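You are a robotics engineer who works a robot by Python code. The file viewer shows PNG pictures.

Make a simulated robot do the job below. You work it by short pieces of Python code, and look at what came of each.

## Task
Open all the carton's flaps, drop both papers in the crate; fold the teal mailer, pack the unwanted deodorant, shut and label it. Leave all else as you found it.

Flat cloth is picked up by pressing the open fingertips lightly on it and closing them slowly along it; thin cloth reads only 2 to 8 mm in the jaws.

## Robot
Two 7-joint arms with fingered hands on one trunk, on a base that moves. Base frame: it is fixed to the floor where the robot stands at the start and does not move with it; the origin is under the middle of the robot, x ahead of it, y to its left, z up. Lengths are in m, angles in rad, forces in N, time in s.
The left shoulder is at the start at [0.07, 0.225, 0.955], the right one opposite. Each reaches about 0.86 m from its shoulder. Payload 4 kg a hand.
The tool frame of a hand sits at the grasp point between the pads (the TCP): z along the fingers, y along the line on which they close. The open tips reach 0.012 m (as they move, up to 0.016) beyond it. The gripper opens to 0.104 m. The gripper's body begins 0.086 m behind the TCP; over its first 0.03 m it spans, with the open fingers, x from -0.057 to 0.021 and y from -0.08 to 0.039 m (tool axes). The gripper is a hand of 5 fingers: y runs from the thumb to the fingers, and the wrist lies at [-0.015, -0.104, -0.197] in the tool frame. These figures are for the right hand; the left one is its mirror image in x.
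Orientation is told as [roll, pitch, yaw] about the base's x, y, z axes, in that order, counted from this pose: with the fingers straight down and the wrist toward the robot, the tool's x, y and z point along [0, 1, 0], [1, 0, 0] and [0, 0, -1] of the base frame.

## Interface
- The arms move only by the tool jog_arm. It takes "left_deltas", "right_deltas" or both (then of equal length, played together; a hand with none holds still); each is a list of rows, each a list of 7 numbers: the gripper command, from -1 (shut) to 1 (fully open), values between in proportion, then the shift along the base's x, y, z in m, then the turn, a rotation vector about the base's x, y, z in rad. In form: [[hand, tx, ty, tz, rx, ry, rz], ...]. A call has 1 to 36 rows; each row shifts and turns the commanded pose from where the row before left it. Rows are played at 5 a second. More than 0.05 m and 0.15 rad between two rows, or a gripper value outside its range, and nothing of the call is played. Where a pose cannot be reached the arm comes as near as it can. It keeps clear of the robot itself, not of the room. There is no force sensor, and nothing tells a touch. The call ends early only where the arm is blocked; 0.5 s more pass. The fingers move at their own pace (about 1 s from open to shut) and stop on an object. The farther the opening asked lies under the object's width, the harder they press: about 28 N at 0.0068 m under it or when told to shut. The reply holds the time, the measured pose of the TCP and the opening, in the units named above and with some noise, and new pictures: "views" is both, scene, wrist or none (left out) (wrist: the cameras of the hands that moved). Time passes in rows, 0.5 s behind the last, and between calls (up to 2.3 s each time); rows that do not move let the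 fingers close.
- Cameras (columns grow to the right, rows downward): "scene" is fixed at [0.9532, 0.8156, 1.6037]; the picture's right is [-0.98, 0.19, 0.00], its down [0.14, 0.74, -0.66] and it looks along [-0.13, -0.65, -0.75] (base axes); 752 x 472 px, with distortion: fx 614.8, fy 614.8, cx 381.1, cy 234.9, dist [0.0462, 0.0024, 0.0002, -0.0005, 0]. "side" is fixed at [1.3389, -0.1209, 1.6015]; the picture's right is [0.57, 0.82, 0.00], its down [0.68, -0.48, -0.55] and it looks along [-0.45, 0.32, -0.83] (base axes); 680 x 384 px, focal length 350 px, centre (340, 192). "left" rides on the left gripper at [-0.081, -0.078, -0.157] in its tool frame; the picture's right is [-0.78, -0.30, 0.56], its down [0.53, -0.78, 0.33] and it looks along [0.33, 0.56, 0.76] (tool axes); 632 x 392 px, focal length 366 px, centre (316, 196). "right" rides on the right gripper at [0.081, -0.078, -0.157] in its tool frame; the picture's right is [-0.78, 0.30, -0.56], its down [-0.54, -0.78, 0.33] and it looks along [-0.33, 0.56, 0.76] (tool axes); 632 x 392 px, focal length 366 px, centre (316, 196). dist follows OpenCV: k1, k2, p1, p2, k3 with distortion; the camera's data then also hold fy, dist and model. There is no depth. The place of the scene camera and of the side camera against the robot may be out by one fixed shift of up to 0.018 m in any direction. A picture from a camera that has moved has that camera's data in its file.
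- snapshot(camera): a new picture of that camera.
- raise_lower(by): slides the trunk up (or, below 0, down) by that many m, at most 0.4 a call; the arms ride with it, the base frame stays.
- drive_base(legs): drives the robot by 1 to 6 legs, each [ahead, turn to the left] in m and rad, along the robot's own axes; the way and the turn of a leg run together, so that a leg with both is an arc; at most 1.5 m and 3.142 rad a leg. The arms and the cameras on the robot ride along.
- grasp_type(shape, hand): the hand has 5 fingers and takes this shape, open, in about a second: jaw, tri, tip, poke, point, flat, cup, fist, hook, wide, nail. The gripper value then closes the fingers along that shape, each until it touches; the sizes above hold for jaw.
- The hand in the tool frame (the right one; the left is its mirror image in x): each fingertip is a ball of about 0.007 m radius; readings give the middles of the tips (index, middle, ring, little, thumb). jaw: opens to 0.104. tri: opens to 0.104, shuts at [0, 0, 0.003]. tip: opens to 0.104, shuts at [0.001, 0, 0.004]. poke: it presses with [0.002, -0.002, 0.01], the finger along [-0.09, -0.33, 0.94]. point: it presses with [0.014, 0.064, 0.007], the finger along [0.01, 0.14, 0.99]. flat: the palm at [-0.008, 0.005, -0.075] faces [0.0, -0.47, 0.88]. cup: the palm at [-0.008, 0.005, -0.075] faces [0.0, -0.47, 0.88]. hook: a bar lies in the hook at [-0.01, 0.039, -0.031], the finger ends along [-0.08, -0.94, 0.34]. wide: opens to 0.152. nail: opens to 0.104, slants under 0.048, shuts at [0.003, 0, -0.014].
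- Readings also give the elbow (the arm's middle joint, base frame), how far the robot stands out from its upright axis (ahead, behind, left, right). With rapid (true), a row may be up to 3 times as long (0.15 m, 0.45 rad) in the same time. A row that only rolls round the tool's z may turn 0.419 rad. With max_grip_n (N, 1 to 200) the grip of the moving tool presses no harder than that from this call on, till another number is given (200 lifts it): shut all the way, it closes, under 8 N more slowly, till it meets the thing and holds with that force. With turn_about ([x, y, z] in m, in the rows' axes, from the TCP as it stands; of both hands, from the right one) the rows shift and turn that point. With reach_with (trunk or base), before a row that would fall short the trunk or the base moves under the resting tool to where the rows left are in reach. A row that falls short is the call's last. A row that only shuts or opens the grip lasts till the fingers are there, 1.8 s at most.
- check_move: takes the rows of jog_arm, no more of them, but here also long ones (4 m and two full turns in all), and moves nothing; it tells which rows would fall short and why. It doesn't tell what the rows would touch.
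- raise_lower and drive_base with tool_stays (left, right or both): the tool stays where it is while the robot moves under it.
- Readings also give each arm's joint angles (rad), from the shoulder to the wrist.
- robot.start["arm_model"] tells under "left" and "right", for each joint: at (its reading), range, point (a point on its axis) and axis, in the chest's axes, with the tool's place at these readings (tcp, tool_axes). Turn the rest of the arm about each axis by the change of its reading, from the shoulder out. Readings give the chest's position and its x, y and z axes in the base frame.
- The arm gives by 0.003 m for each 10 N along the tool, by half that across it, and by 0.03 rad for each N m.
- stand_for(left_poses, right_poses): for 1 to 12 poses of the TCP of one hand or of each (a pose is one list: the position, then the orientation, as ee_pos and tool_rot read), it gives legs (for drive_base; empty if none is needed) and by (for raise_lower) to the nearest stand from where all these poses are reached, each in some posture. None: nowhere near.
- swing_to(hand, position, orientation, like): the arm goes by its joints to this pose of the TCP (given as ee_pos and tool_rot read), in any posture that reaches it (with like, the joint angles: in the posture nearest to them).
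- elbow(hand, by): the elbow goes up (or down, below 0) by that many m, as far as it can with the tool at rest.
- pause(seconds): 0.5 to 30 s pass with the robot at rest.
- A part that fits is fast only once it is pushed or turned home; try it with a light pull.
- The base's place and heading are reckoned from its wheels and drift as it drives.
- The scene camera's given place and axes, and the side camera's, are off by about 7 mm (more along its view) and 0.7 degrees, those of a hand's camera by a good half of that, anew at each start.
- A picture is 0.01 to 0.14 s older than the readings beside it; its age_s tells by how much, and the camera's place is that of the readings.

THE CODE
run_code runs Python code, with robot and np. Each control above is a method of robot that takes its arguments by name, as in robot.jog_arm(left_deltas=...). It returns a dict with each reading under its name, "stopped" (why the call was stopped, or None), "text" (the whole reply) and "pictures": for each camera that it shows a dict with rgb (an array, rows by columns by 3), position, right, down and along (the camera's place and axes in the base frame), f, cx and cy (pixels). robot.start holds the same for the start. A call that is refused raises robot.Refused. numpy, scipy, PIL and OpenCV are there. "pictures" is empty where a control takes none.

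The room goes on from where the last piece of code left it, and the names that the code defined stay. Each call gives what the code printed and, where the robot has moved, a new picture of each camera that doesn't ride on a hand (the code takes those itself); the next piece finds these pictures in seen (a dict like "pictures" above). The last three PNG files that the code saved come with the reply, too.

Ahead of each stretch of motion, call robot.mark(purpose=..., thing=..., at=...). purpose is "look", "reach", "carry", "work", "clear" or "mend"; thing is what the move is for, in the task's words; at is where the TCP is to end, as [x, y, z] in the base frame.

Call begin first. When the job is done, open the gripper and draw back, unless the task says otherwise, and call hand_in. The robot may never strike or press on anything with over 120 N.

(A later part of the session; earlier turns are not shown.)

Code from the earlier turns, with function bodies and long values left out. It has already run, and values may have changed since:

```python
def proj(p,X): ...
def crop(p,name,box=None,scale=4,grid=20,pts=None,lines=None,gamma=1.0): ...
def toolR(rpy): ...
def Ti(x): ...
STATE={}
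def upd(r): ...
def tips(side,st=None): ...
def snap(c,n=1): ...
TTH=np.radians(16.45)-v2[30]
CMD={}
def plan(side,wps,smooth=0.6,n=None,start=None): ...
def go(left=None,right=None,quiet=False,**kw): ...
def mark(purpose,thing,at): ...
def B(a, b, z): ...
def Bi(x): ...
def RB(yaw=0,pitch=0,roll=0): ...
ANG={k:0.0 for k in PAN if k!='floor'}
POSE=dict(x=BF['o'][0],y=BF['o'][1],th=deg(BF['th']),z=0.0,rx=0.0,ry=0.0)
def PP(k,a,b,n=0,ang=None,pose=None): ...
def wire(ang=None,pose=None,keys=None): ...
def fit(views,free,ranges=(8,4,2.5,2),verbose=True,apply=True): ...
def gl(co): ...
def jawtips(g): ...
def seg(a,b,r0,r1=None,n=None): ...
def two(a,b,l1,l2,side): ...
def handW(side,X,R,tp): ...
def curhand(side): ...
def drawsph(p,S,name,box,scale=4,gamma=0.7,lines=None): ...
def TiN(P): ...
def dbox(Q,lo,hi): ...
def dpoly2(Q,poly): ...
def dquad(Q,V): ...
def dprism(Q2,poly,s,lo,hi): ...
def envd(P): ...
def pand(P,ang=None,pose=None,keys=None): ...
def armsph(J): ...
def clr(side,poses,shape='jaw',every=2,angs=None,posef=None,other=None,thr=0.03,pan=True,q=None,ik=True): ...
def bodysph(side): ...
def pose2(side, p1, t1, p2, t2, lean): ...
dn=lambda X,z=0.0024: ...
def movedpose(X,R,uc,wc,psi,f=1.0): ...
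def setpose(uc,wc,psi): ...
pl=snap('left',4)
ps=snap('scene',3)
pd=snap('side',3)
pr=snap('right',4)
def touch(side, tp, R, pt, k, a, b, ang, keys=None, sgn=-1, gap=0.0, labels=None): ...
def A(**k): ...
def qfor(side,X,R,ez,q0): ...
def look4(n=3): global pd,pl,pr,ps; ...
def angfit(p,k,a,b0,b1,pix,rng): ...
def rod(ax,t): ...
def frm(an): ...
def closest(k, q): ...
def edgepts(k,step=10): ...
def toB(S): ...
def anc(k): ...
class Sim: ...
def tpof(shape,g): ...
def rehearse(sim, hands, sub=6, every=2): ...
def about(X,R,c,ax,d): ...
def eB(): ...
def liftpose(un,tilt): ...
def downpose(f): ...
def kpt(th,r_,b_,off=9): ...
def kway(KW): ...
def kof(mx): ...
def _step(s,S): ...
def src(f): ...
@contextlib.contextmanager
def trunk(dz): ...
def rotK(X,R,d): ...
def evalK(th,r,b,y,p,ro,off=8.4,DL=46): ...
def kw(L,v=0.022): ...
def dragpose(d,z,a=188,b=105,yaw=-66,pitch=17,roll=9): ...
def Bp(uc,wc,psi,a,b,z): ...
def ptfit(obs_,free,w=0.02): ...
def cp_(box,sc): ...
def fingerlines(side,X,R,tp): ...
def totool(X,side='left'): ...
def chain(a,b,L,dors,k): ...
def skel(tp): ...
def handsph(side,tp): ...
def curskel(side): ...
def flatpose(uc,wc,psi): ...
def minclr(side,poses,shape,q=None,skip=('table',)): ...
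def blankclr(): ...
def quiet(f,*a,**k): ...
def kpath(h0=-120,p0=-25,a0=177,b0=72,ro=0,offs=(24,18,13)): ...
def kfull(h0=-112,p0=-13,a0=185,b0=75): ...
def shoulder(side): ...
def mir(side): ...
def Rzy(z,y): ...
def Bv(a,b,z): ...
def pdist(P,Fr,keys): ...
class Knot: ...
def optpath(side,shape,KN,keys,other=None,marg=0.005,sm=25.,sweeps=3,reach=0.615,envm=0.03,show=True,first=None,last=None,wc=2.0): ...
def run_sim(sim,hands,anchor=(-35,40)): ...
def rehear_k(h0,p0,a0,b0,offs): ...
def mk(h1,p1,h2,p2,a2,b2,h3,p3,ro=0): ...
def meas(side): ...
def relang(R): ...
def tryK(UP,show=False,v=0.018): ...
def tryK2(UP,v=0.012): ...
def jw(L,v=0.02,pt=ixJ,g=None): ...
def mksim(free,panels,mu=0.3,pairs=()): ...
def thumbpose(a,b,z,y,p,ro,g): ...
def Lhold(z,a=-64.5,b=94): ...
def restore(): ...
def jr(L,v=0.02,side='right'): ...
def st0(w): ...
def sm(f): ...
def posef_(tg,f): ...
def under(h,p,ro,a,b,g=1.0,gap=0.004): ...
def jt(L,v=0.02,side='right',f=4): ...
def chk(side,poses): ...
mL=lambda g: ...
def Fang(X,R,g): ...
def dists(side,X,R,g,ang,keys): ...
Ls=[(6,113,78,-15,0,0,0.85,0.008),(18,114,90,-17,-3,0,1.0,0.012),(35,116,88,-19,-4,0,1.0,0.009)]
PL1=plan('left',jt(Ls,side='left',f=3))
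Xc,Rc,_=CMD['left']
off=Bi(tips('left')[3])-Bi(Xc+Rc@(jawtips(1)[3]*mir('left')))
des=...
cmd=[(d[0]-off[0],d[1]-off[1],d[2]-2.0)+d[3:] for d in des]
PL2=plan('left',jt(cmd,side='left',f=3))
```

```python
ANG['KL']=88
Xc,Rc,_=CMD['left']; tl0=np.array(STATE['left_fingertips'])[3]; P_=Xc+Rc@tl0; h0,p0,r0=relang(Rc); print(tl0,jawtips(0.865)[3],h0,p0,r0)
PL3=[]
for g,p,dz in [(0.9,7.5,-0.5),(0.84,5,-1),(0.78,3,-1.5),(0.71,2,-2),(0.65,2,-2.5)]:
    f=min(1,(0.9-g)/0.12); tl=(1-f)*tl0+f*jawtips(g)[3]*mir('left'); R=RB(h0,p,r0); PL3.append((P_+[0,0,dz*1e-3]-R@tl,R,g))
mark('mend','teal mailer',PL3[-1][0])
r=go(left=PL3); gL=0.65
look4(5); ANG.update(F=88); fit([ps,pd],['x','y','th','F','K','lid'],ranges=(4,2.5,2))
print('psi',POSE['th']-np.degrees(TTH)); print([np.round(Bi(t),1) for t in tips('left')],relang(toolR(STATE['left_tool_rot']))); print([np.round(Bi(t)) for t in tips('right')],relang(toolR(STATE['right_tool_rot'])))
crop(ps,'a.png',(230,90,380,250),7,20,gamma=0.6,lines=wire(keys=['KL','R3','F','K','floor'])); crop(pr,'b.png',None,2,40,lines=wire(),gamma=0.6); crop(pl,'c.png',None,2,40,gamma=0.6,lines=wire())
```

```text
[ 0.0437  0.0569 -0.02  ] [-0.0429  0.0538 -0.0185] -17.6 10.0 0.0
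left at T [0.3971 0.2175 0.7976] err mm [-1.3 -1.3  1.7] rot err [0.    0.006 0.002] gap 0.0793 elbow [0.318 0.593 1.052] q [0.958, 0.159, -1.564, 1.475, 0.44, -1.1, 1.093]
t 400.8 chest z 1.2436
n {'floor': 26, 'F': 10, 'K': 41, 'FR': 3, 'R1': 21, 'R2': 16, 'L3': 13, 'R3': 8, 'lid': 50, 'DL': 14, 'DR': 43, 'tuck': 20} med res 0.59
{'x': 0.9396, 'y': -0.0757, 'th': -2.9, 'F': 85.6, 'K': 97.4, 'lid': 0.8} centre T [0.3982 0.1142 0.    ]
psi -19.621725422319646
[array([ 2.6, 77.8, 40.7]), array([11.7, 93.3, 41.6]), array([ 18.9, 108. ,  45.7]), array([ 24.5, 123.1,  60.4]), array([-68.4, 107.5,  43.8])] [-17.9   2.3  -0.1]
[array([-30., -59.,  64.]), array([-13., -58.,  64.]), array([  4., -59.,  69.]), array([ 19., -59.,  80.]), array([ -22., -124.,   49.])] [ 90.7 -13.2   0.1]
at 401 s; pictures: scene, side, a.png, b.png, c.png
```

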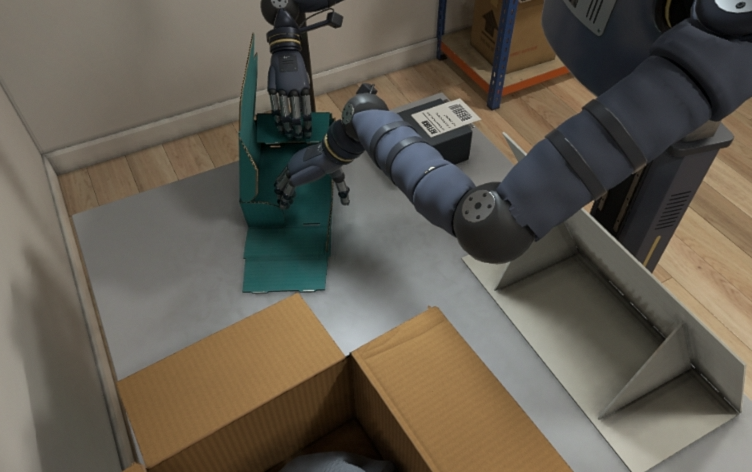

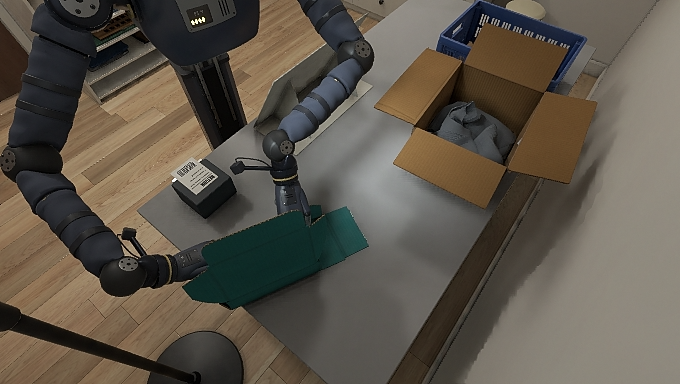

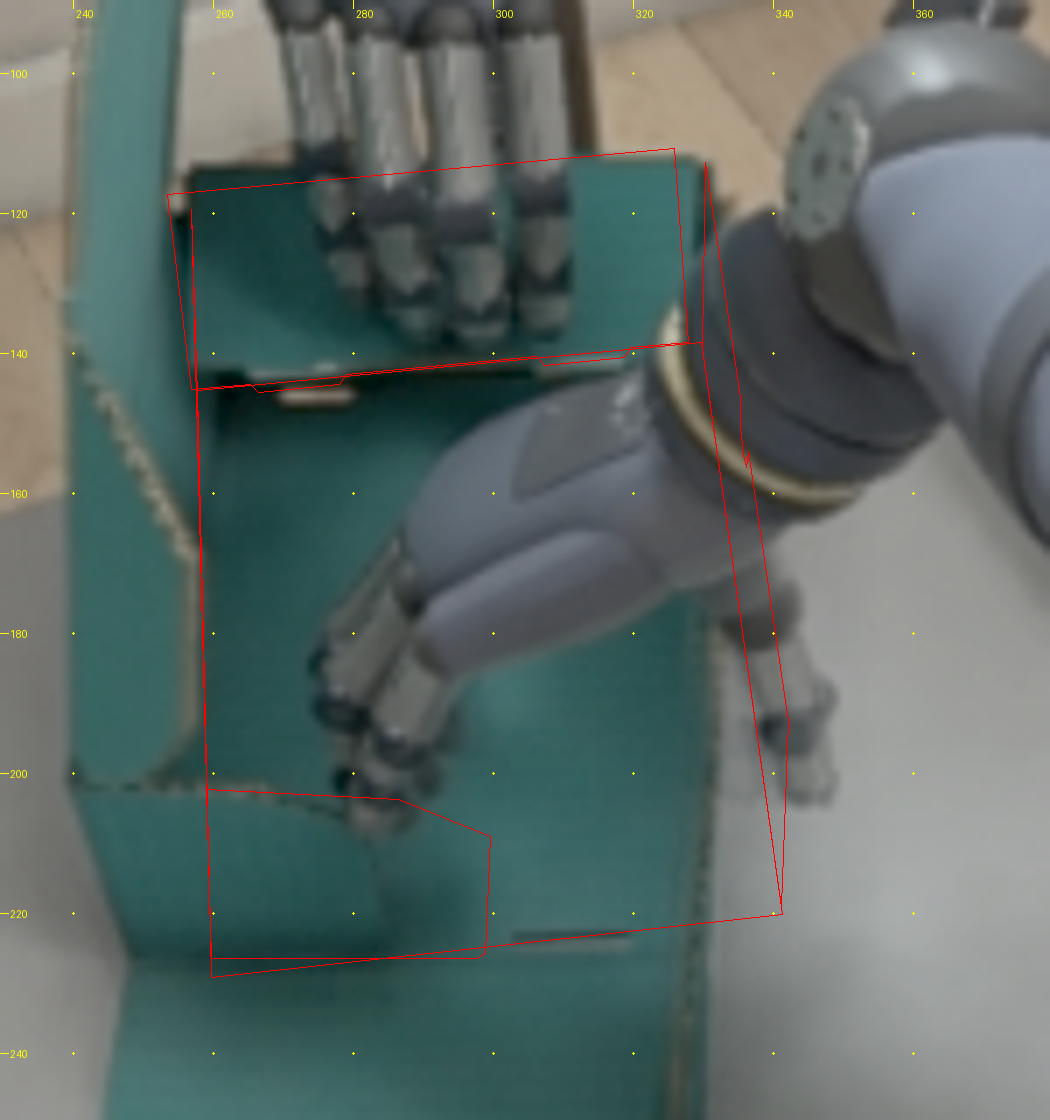

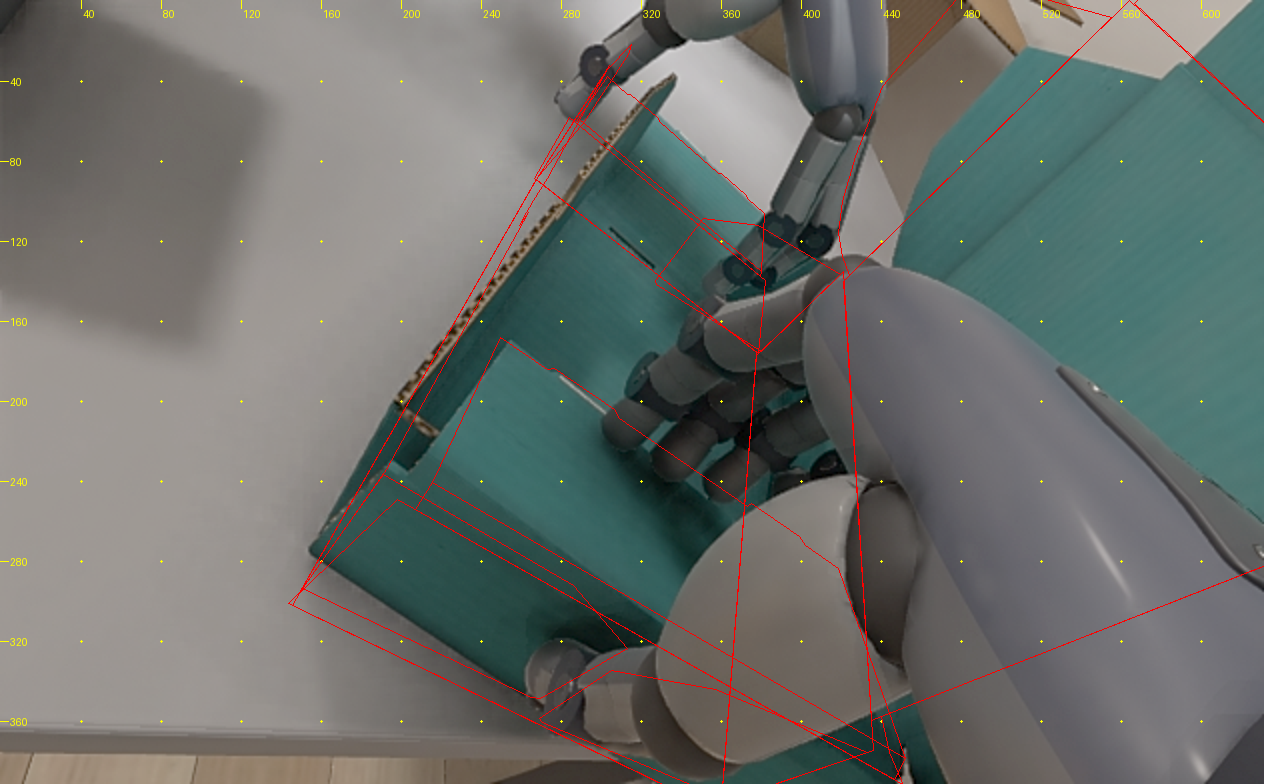

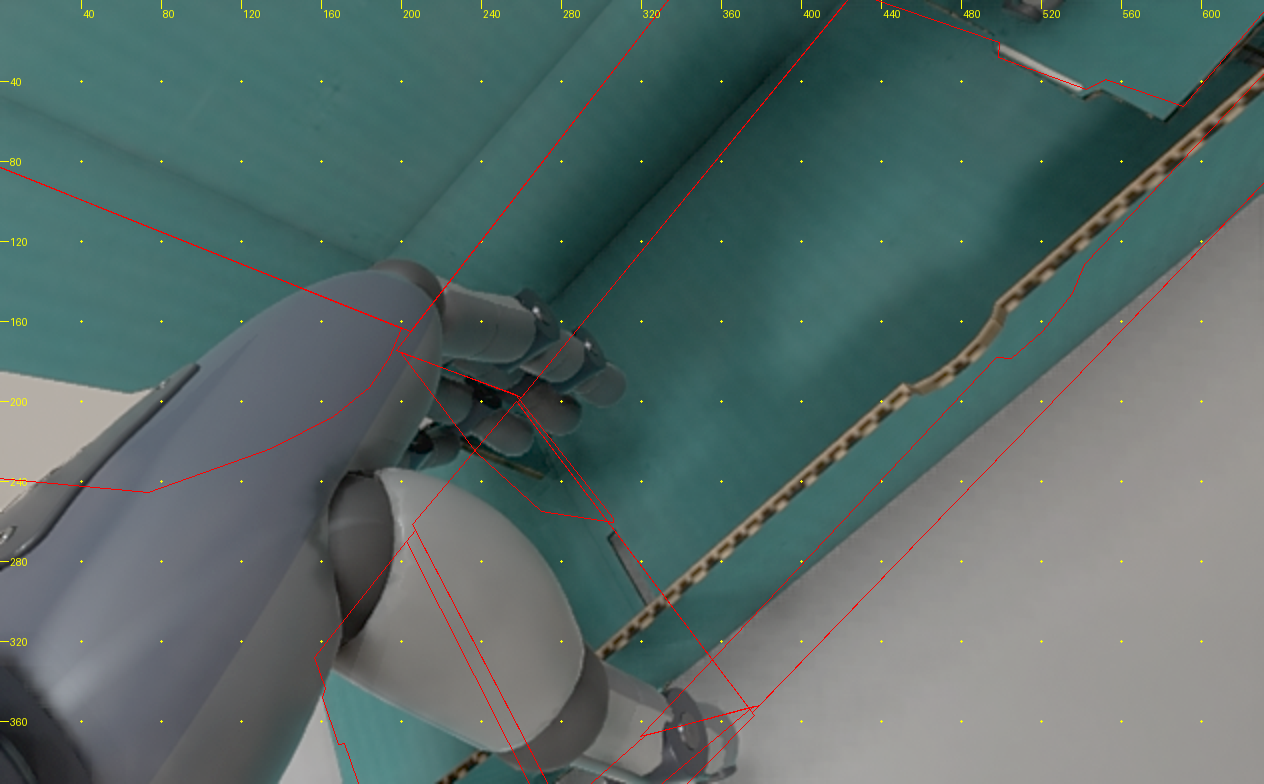

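```python
ANG.update(K=81,lid=15,F=83.5,KL=84,R1=86); flatpose(0.405,0.118,-25.5)
fit([ps,pd],['x','y','th'],ranges=(10,6,4,2.5)); fit([ps,pd],['x','y','th','F','K','lid'],ranges=(4,2.5,2))
print('psi',POSE['th']-np.degrees(TTH)); print([np.round(Bi(t),1) for t in tips('left')],relang(toolR(STATE['left_tool_rot']))); print([np.round(Bi(t)) for t in tips('right')],relang(toolR(STATE['right_tool_rot'])))
print(STATE['left_fingertips'],np.round(jawtips(0.65),4).tolist())
print([np.round(Ti(B(a,b,0))[:2],3) for a,b in [(74,-116),(-74,-116)]])
crop(ps,'a.png',(215,90,365,300),5.5,20,gamma=0.6,lines=wire()); crop(pr,'b.png',None,2,40,lines=wire(),gamma=0.6); crop(pl,'c.png',None,2,40,gamma=0.6,lines=wire())
```

```text
n {'floor': 57, 'F': 72, 'K': 55, 'FL': 27, 'FR': 1, 'KL': 6, 'L1': 33, 'R1': 20, 'R2': 23, 'L3': 78, 'R3': 13, 'KR': 7, 'tuck': 1} med res 0.48
{'x': 0.9486, 'y': -0.0744, 'th': -9.1} centre T [0.4072 0.1129 0.    ]
n {'floor': 59, 'F': 77, 'K': 53, 'FL': 24, 'FR': 4, 'KL': 10, 'L1': 33, 'R1': 18, 'R2': 23, 'L3': 72, 'R3': 9, 'lid': 30, 'DL': 22, 'DR': 35, 'tuck': 32} med res 0.22
{'x': 0.9483, 'y': -0.0744, 'th': -9.2, 'F': 85.8, 'K': 86.3, 'lid': 13.7} centre T [0.4069 0.113  0.    ]
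psi -25.922031834838428
[array([-14.3,  74.9,  40.7]), array([-7. , 91.2, 41.6]), array([ -1.4, 106.6,  45.7]), array([  2.5, 122.3,  60.4]), array([-88.2,  96.6,  43.8])] [-11.6   2.3  -0.1]
[array([-32., -65.,  64.]), array([-15., -62.,  64.]), array([  2., -61.,  69.]), array([ 17., -59.,  80.]), array([ -17., -129.,   49.])] [ 97.  -13.2   0.1]
[[-0.0064, 0.0426, 0.0052], [0.0111, 0.0464, 0.0041], [0.0273, 0.0486, -0.0001], [0.0434, 0.0487, -0.0149], [0.0, -0.0342, 0.0052]] [[0.006, 0.0499, 0.0032], [-0.011, 0.0499, 0.004], [-0.0278, 0.0509, 0.0], [-0.0428, 0.0488, -0.0178], [0.0, -0.0509, 0.0022]]
[array([ 0.423, -0.024]), array([0.29 , 0.041])]
at 401 s; pictures: a.png, b.png, c.png
```

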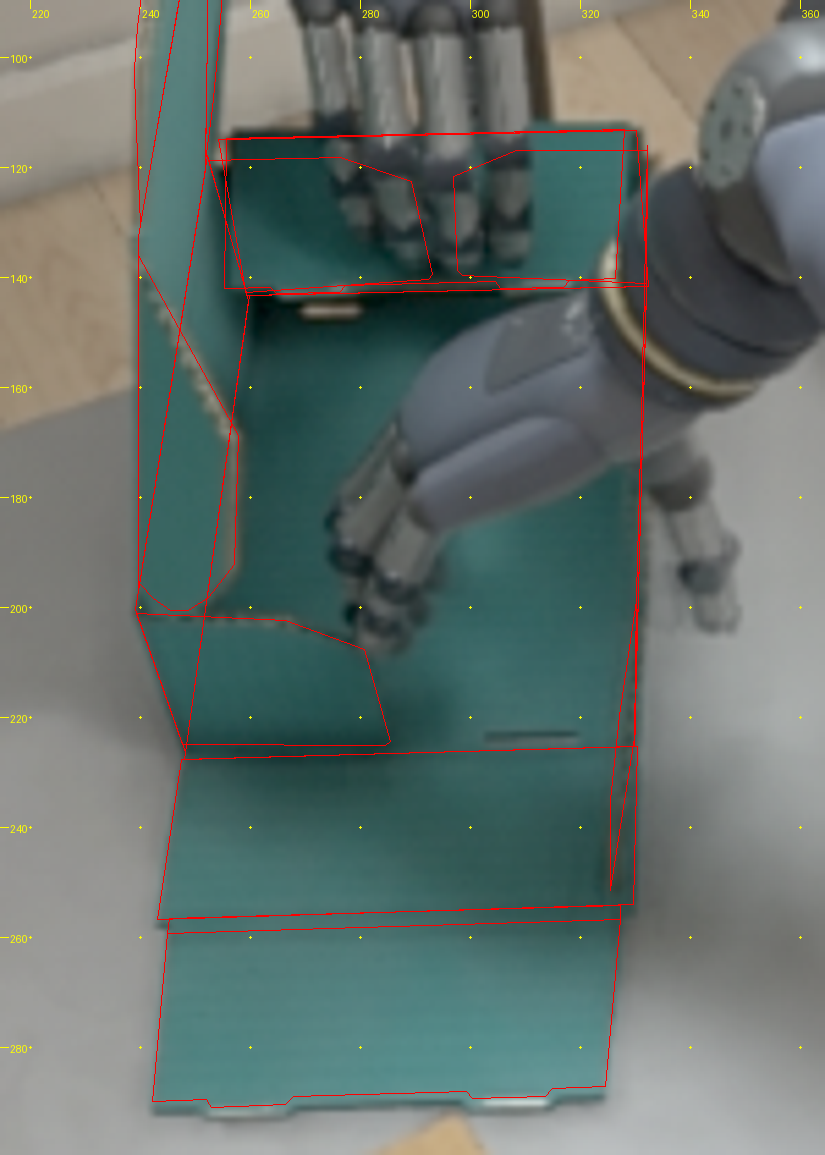

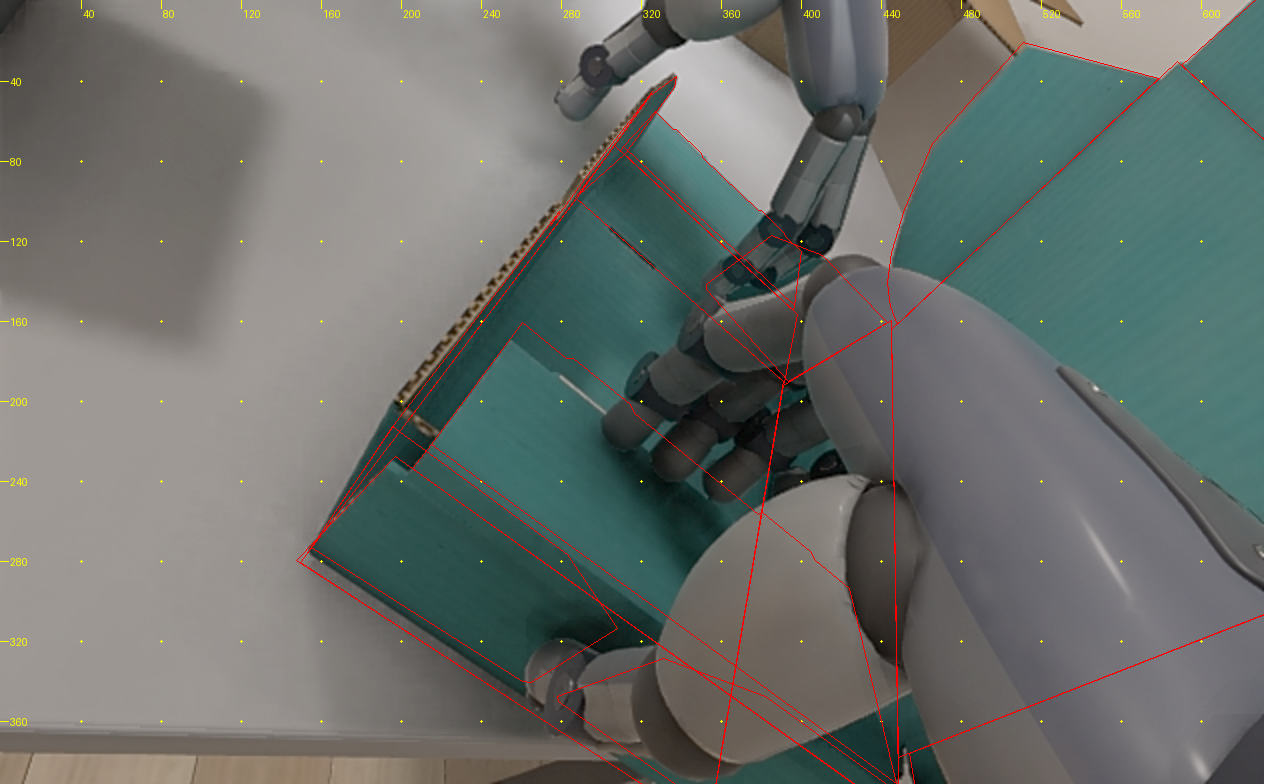

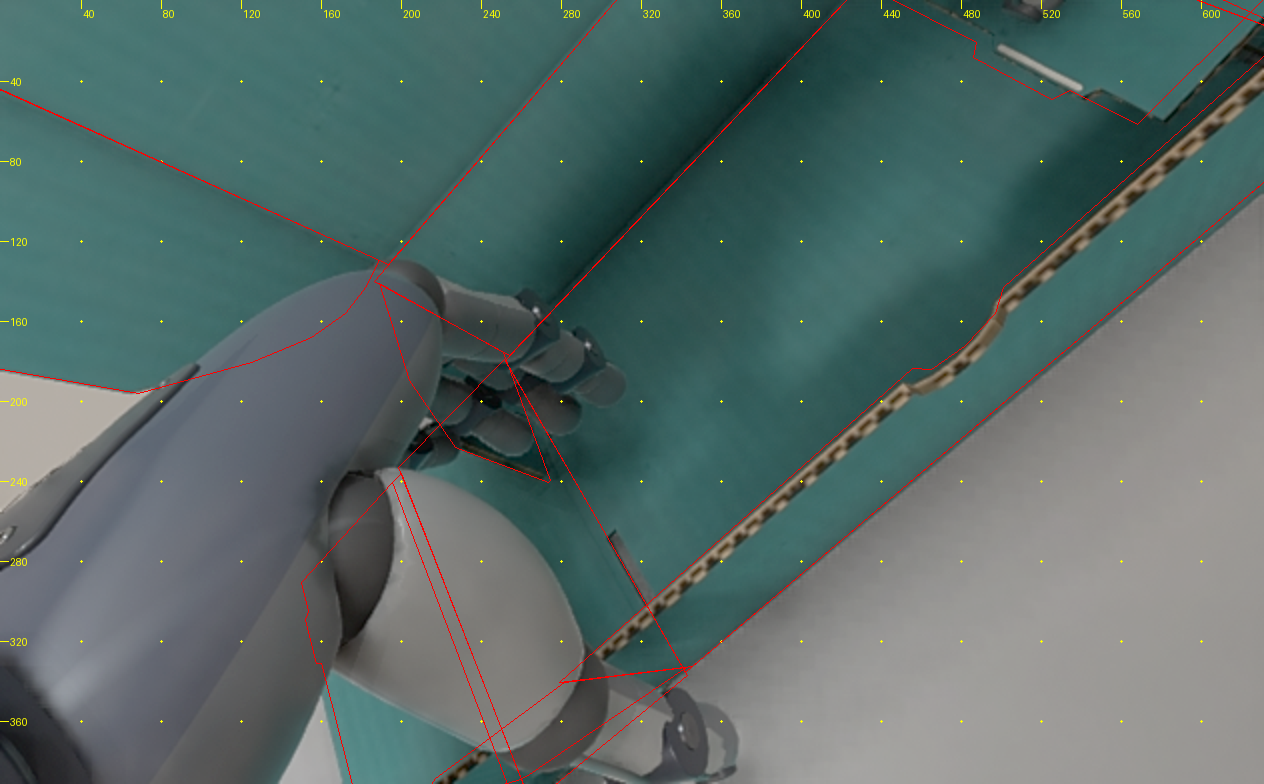

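```python
upd(robot.snapshot(camera='left'))
print(STATE['time_s'],STATE['left_fingertips'],STATE['left_finger_gap'])
look4(5); fit([ps,pd],['x','y','th','F','K','lid'],ranges=(4,2.5,2))
fit([ps,pd],['x','y','th','z','rx','ry','F','K','lid'],ranges=(2.5,2),apply=False)
print('psi',POSE['th']-np.degrees(TTH)); print([np.round(Bi(t),1) for t in tips('left')]); print([np.round(Bi(t)) for t in tips('right')])
r=src(snap); print(r if r else '')
crop(ps,'a.png',(215,90,365,300),5.5,20,gamma=0.6,lines=wire()); crop(pl,'c.png',None,2,40,gamma=0.6,lines=wire())
```

```text
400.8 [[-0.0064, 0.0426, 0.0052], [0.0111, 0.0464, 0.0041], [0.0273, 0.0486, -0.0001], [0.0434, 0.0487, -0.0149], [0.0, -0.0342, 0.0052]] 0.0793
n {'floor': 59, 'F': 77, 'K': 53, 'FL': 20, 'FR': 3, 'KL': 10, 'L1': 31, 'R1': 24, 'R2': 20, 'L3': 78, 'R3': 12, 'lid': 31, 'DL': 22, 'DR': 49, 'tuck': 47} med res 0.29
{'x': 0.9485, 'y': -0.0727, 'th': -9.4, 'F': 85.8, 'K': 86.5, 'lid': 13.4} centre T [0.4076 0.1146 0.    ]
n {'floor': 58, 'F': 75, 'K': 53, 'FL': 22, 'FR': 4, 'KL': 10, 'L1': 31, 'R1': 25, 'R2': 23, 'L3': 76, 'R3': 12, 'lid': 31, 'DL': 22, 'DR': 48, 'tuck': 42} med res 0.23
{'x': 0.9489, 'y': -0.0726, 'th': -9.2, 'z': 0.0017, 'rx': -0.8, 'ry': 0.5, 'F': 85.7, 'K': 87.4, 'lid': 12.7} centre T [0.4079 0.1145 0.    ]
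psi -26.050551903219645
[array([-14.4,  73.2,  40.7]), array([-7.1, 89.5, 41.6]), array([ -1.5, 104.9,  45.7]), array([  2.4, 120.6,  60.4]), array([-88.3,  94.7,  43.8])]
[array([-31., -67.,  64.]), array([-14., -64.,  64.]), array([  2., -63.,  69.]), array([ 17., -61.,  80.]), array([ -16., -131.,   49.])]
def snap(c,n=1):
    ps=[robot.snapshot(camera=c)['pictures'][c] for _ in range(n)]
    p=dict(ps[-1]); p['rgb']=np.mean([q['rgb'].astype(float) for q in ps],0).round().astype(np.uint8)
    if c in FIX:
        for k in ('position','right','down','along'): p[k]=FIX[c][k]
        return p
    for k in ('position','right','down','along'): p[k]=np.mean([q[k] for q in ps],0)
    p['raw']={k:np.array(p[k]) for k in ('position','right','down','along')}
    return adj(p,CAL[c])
at 401 s; pictures: a.png, c.png
```

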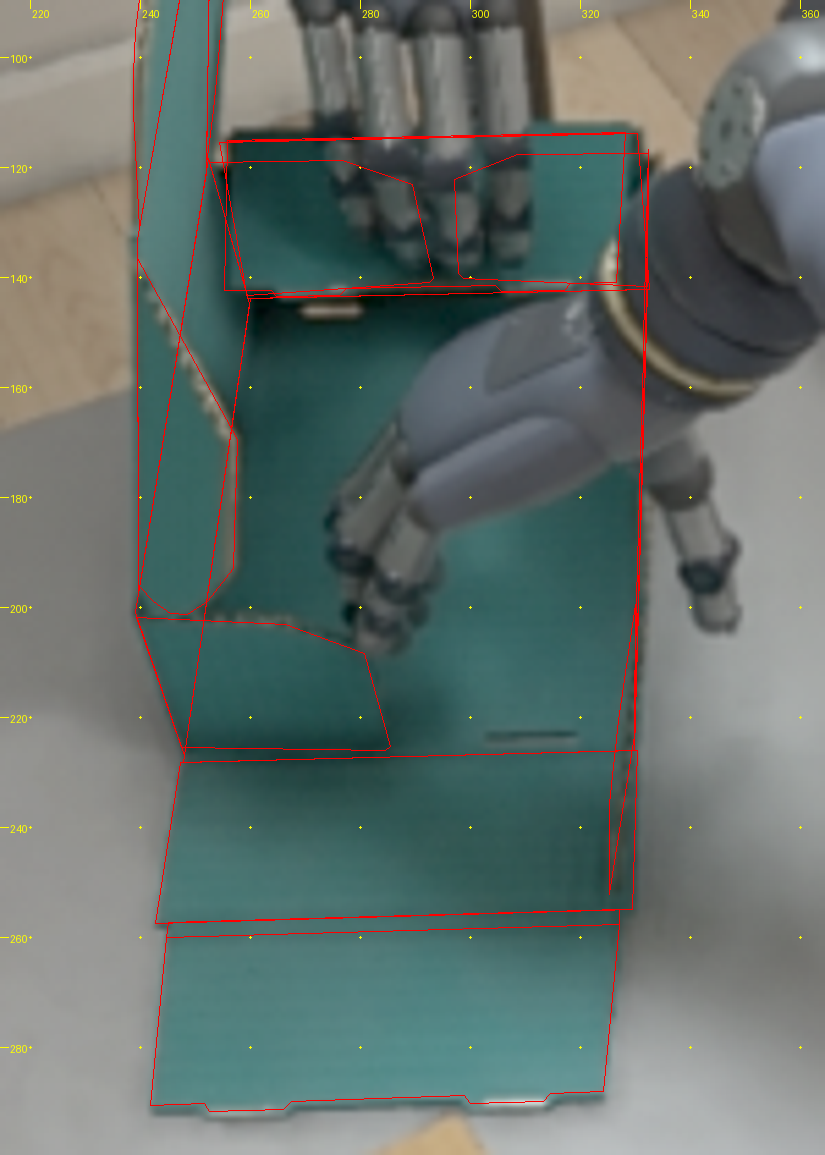

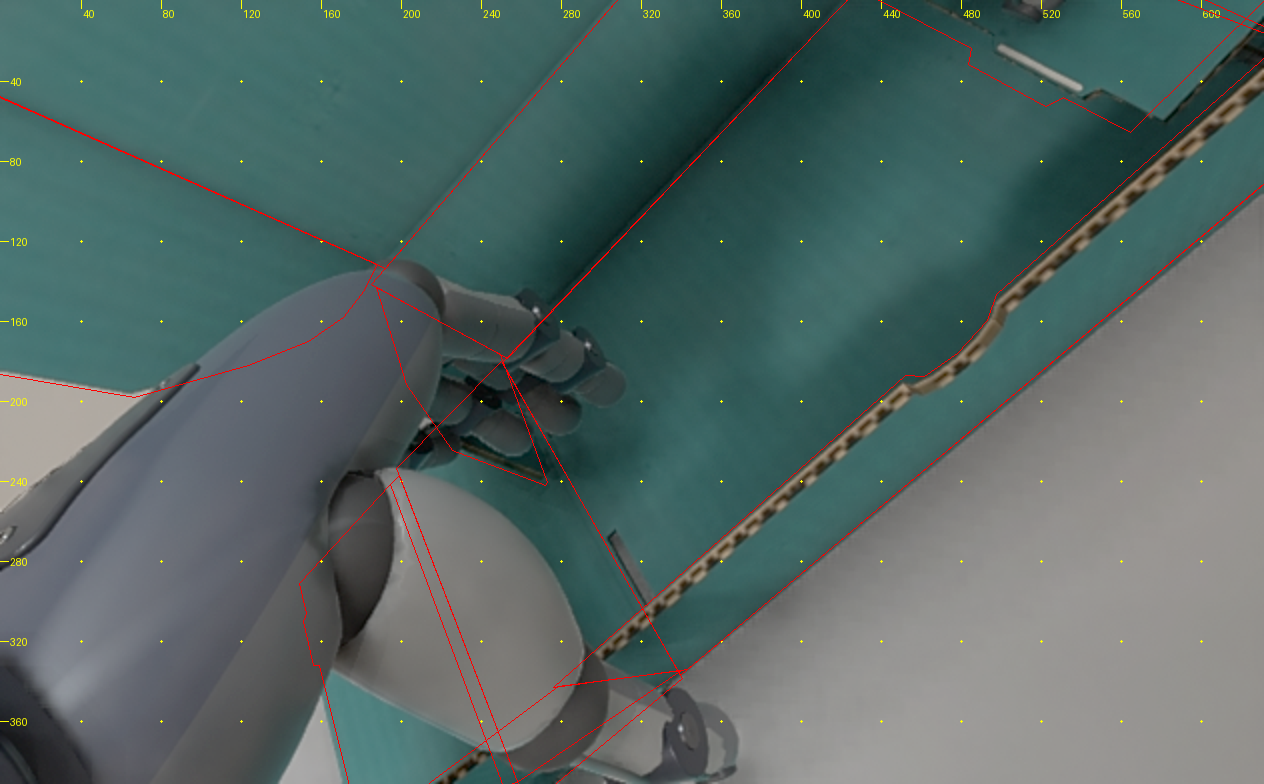

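```python
RF=[(-30,-69,49,95,-9,0,-0.12,0.012),(-29,-82,31,94,-4,0,-0.45,0.011),(-28,-96,23,93,0,0,-0.73,0.007)]
PRF=plan('right',jr(RF))
mark('work','teal mailer',PRF[-1][0])
r=go(right=PRF)
print([l for l in r['text'].split('\n') if not l.startswith(('left_','right_','chest','time'))])
look4(); ANG.update(R1=89,R2=84,R3=88)
fit([ps,pd],['x','y','th','F','K','lid'],ranges=(8,4,2.5,2))
print('psi',POSE['th']-np.degrees(TTH)); print([np.round(Bi(t)) for t in tips('left')]); print([np.round(Bi(t)) for t in tips('right')])
crop(ps,'a.png',(215,90,365,300),5.5,20,gamma=0.6,lines=wire()); crop(pr,'b.png',None,2,40,lines=wire(),gamma=0.6); crop(pl,'c.png',None,2,40,gamma=0.6)
```

```text
right at T [0.3384 0.0257 0.7754] err mm [-1.9 -0.2 -1.5] rot err [ 0.002  0.005 -0.01 ] gap 0.0316 elbow [ 0.009 -0.081  1.052] q [0.499, 0.866, -0.756, 1.368, 1.634, -1.11, -1.314]
t 402.9 chest z 1.2436
["right joints allow a turn about the tool's z of: [3.665, -2.094]", 'trunk travel left (down, up): [-0.736, 0.204]', 'robot x, y, heading: [0.4076, 0.0799, 0.068]', 'stands out: [0.579, 0.27, 0.317, 0.544]']
n {'floor': 57, 'F': 69, 'K': 54, 'FL': 22, 'FR': 2, 'KL': 1, 'L1': 31, 'R1': 15, 'R2': 6, 'L3': 60, 'lid': 30, 'DL': 22, 'DR': 41, 'tuck': 55, 'KR': 8} med res 0.39
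{'x': 0.9502, 'y': -0.0681, 'th': -9.6, 'F': 86.5, 'K': 85.3, 'lid': 14.3} centre T [0.4105 0.1185 0.    ]
psi -26.28089117742596
[array([-9., 68., 42.]), array([-5., 84., 41.]), array([ -2., 100.,  45.]), array([  1., 116.,  60.]), array([-106.,   93.,   47.])]
[array([-31., -94.,  21.]), array([-14., -93.,  23.]), array([  3., -93.,  26.]), array([ 18., -91.,  37.]), array([ -24., -133.,   24.])]
at 404 s; pictures: scene, side, a.png, b.png, c.png
```

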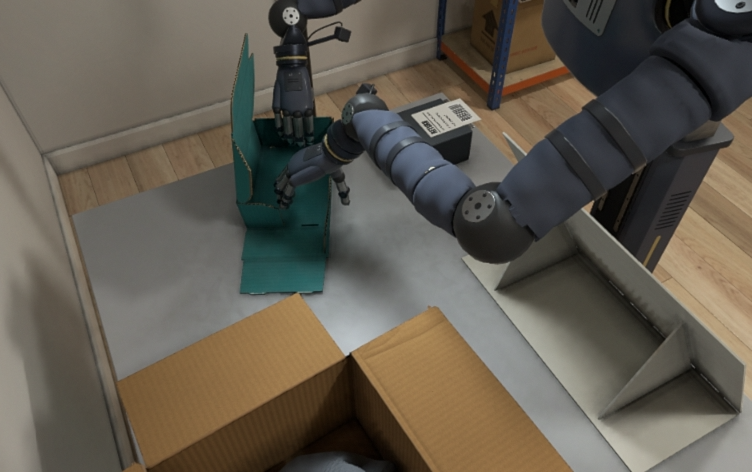

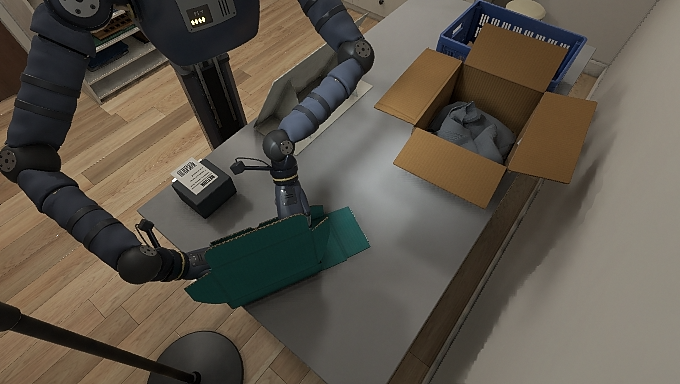

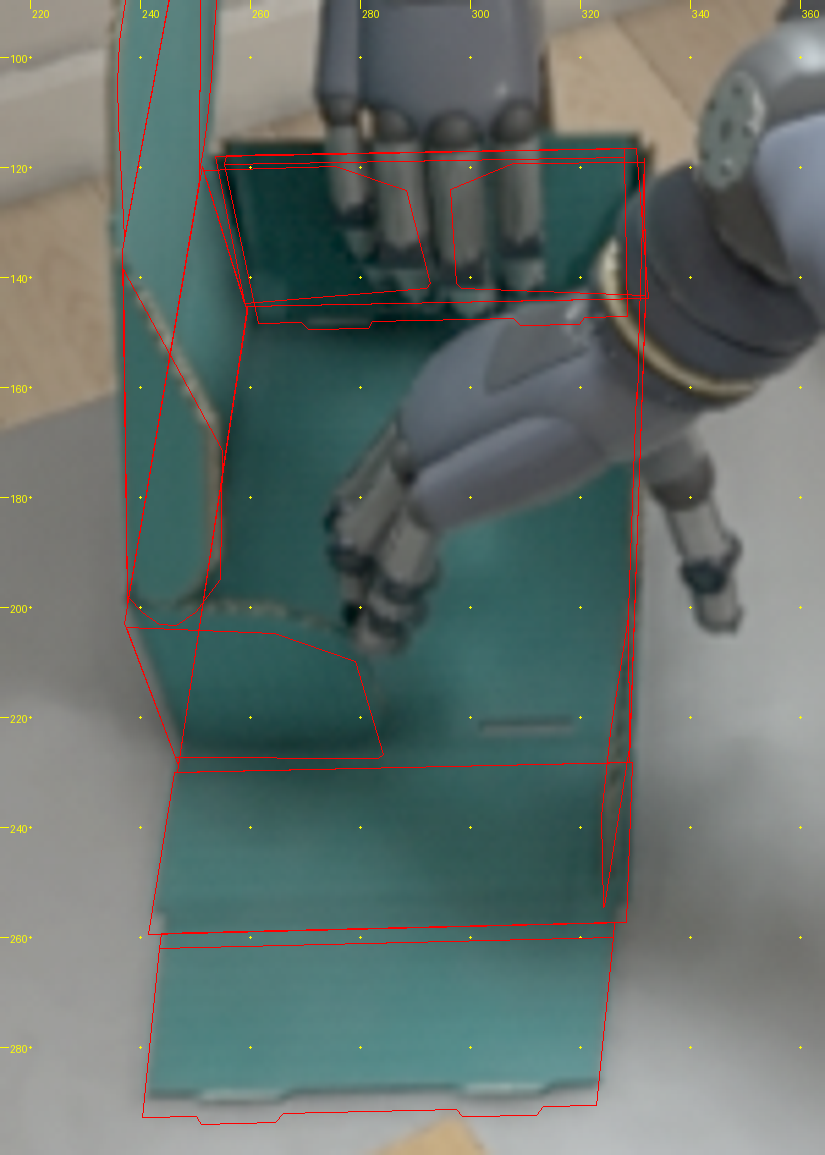

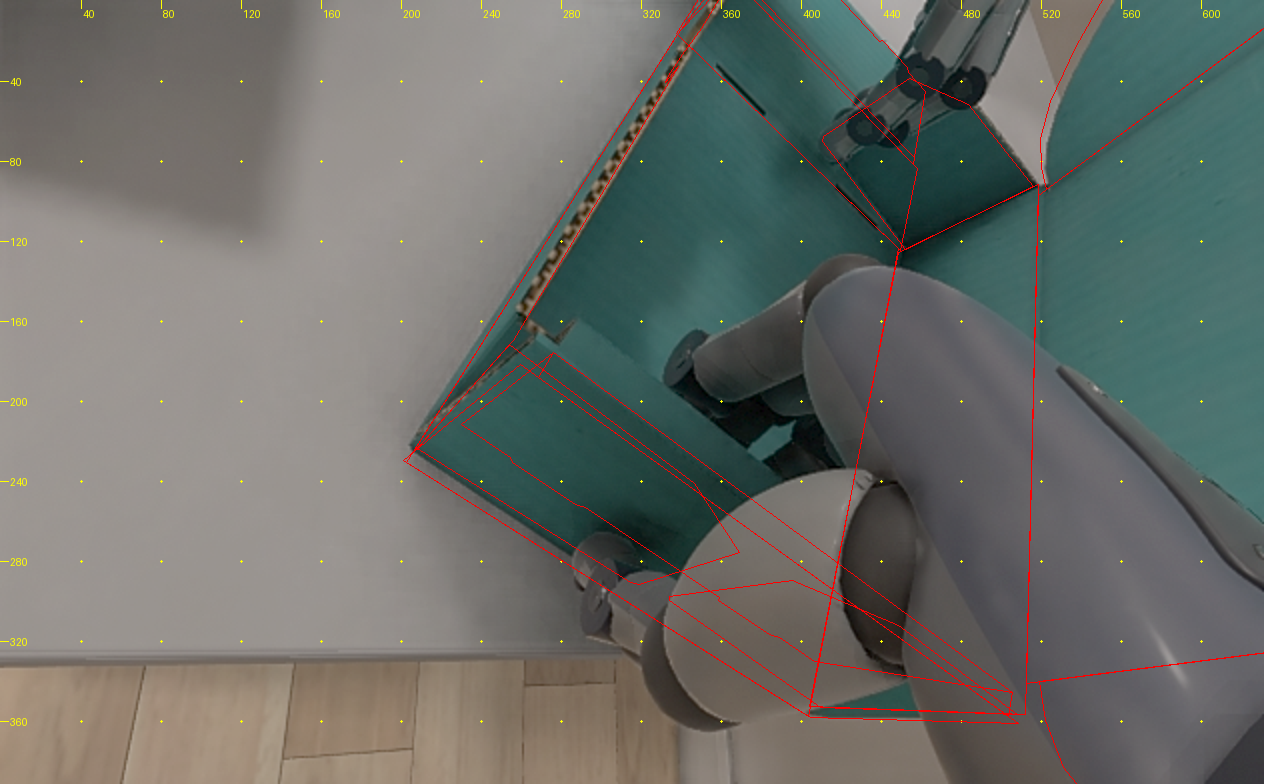

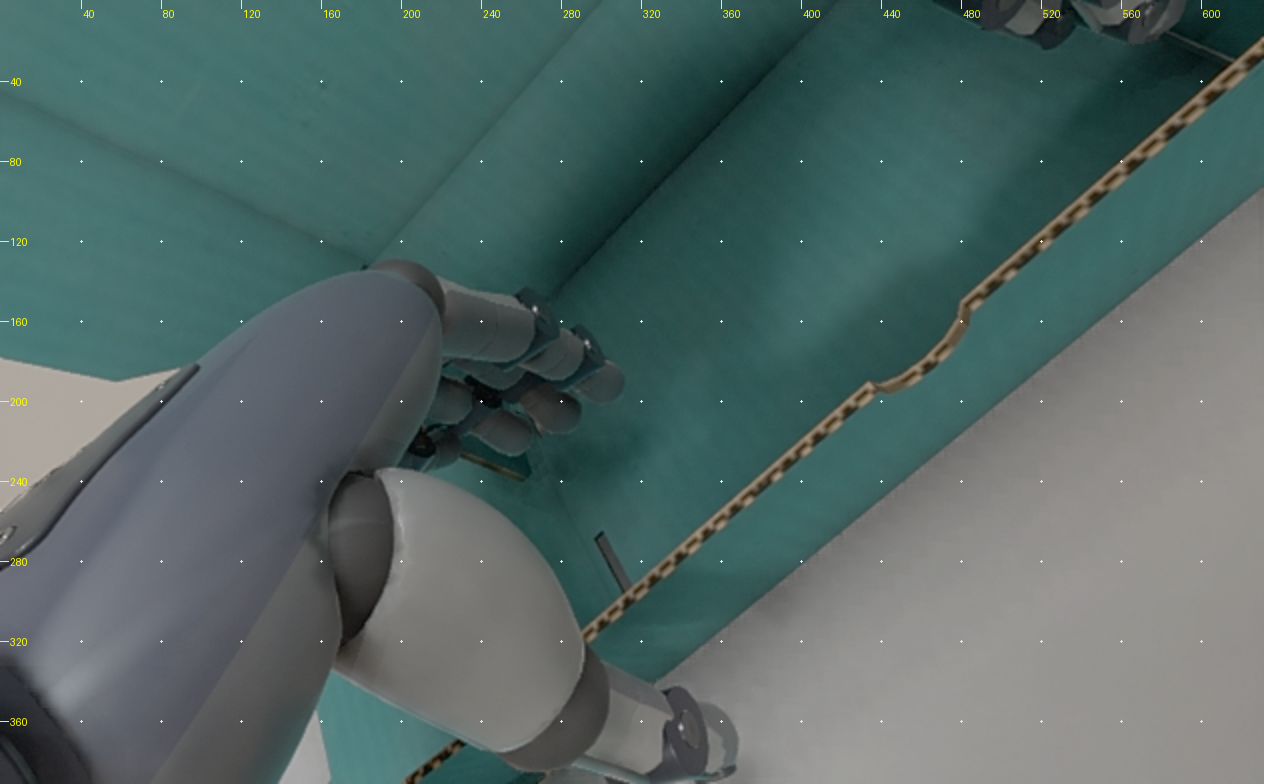

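```python
look4(5)
POSE.update(z=0.004,rx=2.0); 
fit([ps,pd,pr],['x','y','th','z','rx','ry','F','K','lid','L1'],ranges=(6,4,2.5,2))
print(STATE['right_fingertips'])
crop(pr,'a.png',(190,130,400,300),6,20,gamma=0.55); crop(pl,'b.png',(440,0,632,80),7,20,gamma=0.45); crop(ps,'c.png',(240,100,345,175),11,20,gamma=0.45)
```

```text
n {'floor': 99, 'F': 89, 'K': 62, 'FL': 20, 'FR': 3, 'KL': 18, 'L1': 36, 'R1': 41, 'R2': 12, 'L3': 80, 'lid': 28, 'DL': 28, 'DR': 56, 'tuck': 48, 'KR': 10} med res 0.33
{'x': 0.9496, 'y': -0.0656, 'th': -10.1, 'z': 0.0001, 'rx': 0.3, 'ry': 1.3, 'F': 86.1, 'K': 83.9, 'lid': 16.2, 'L1': 0.9} centre T [0.4106 0.1211 0.    ]
[[0.006, 0.0212, 0.0047], [-0.0108, 0.022, 0.0024], [-0.0278, 0.0204, -0.0004], [-0.0423, 0.0218, -0.0116], [0.0011, -0.0176, 0.001]]
at 404 s; pictures: a.png, b.png, c.png
```

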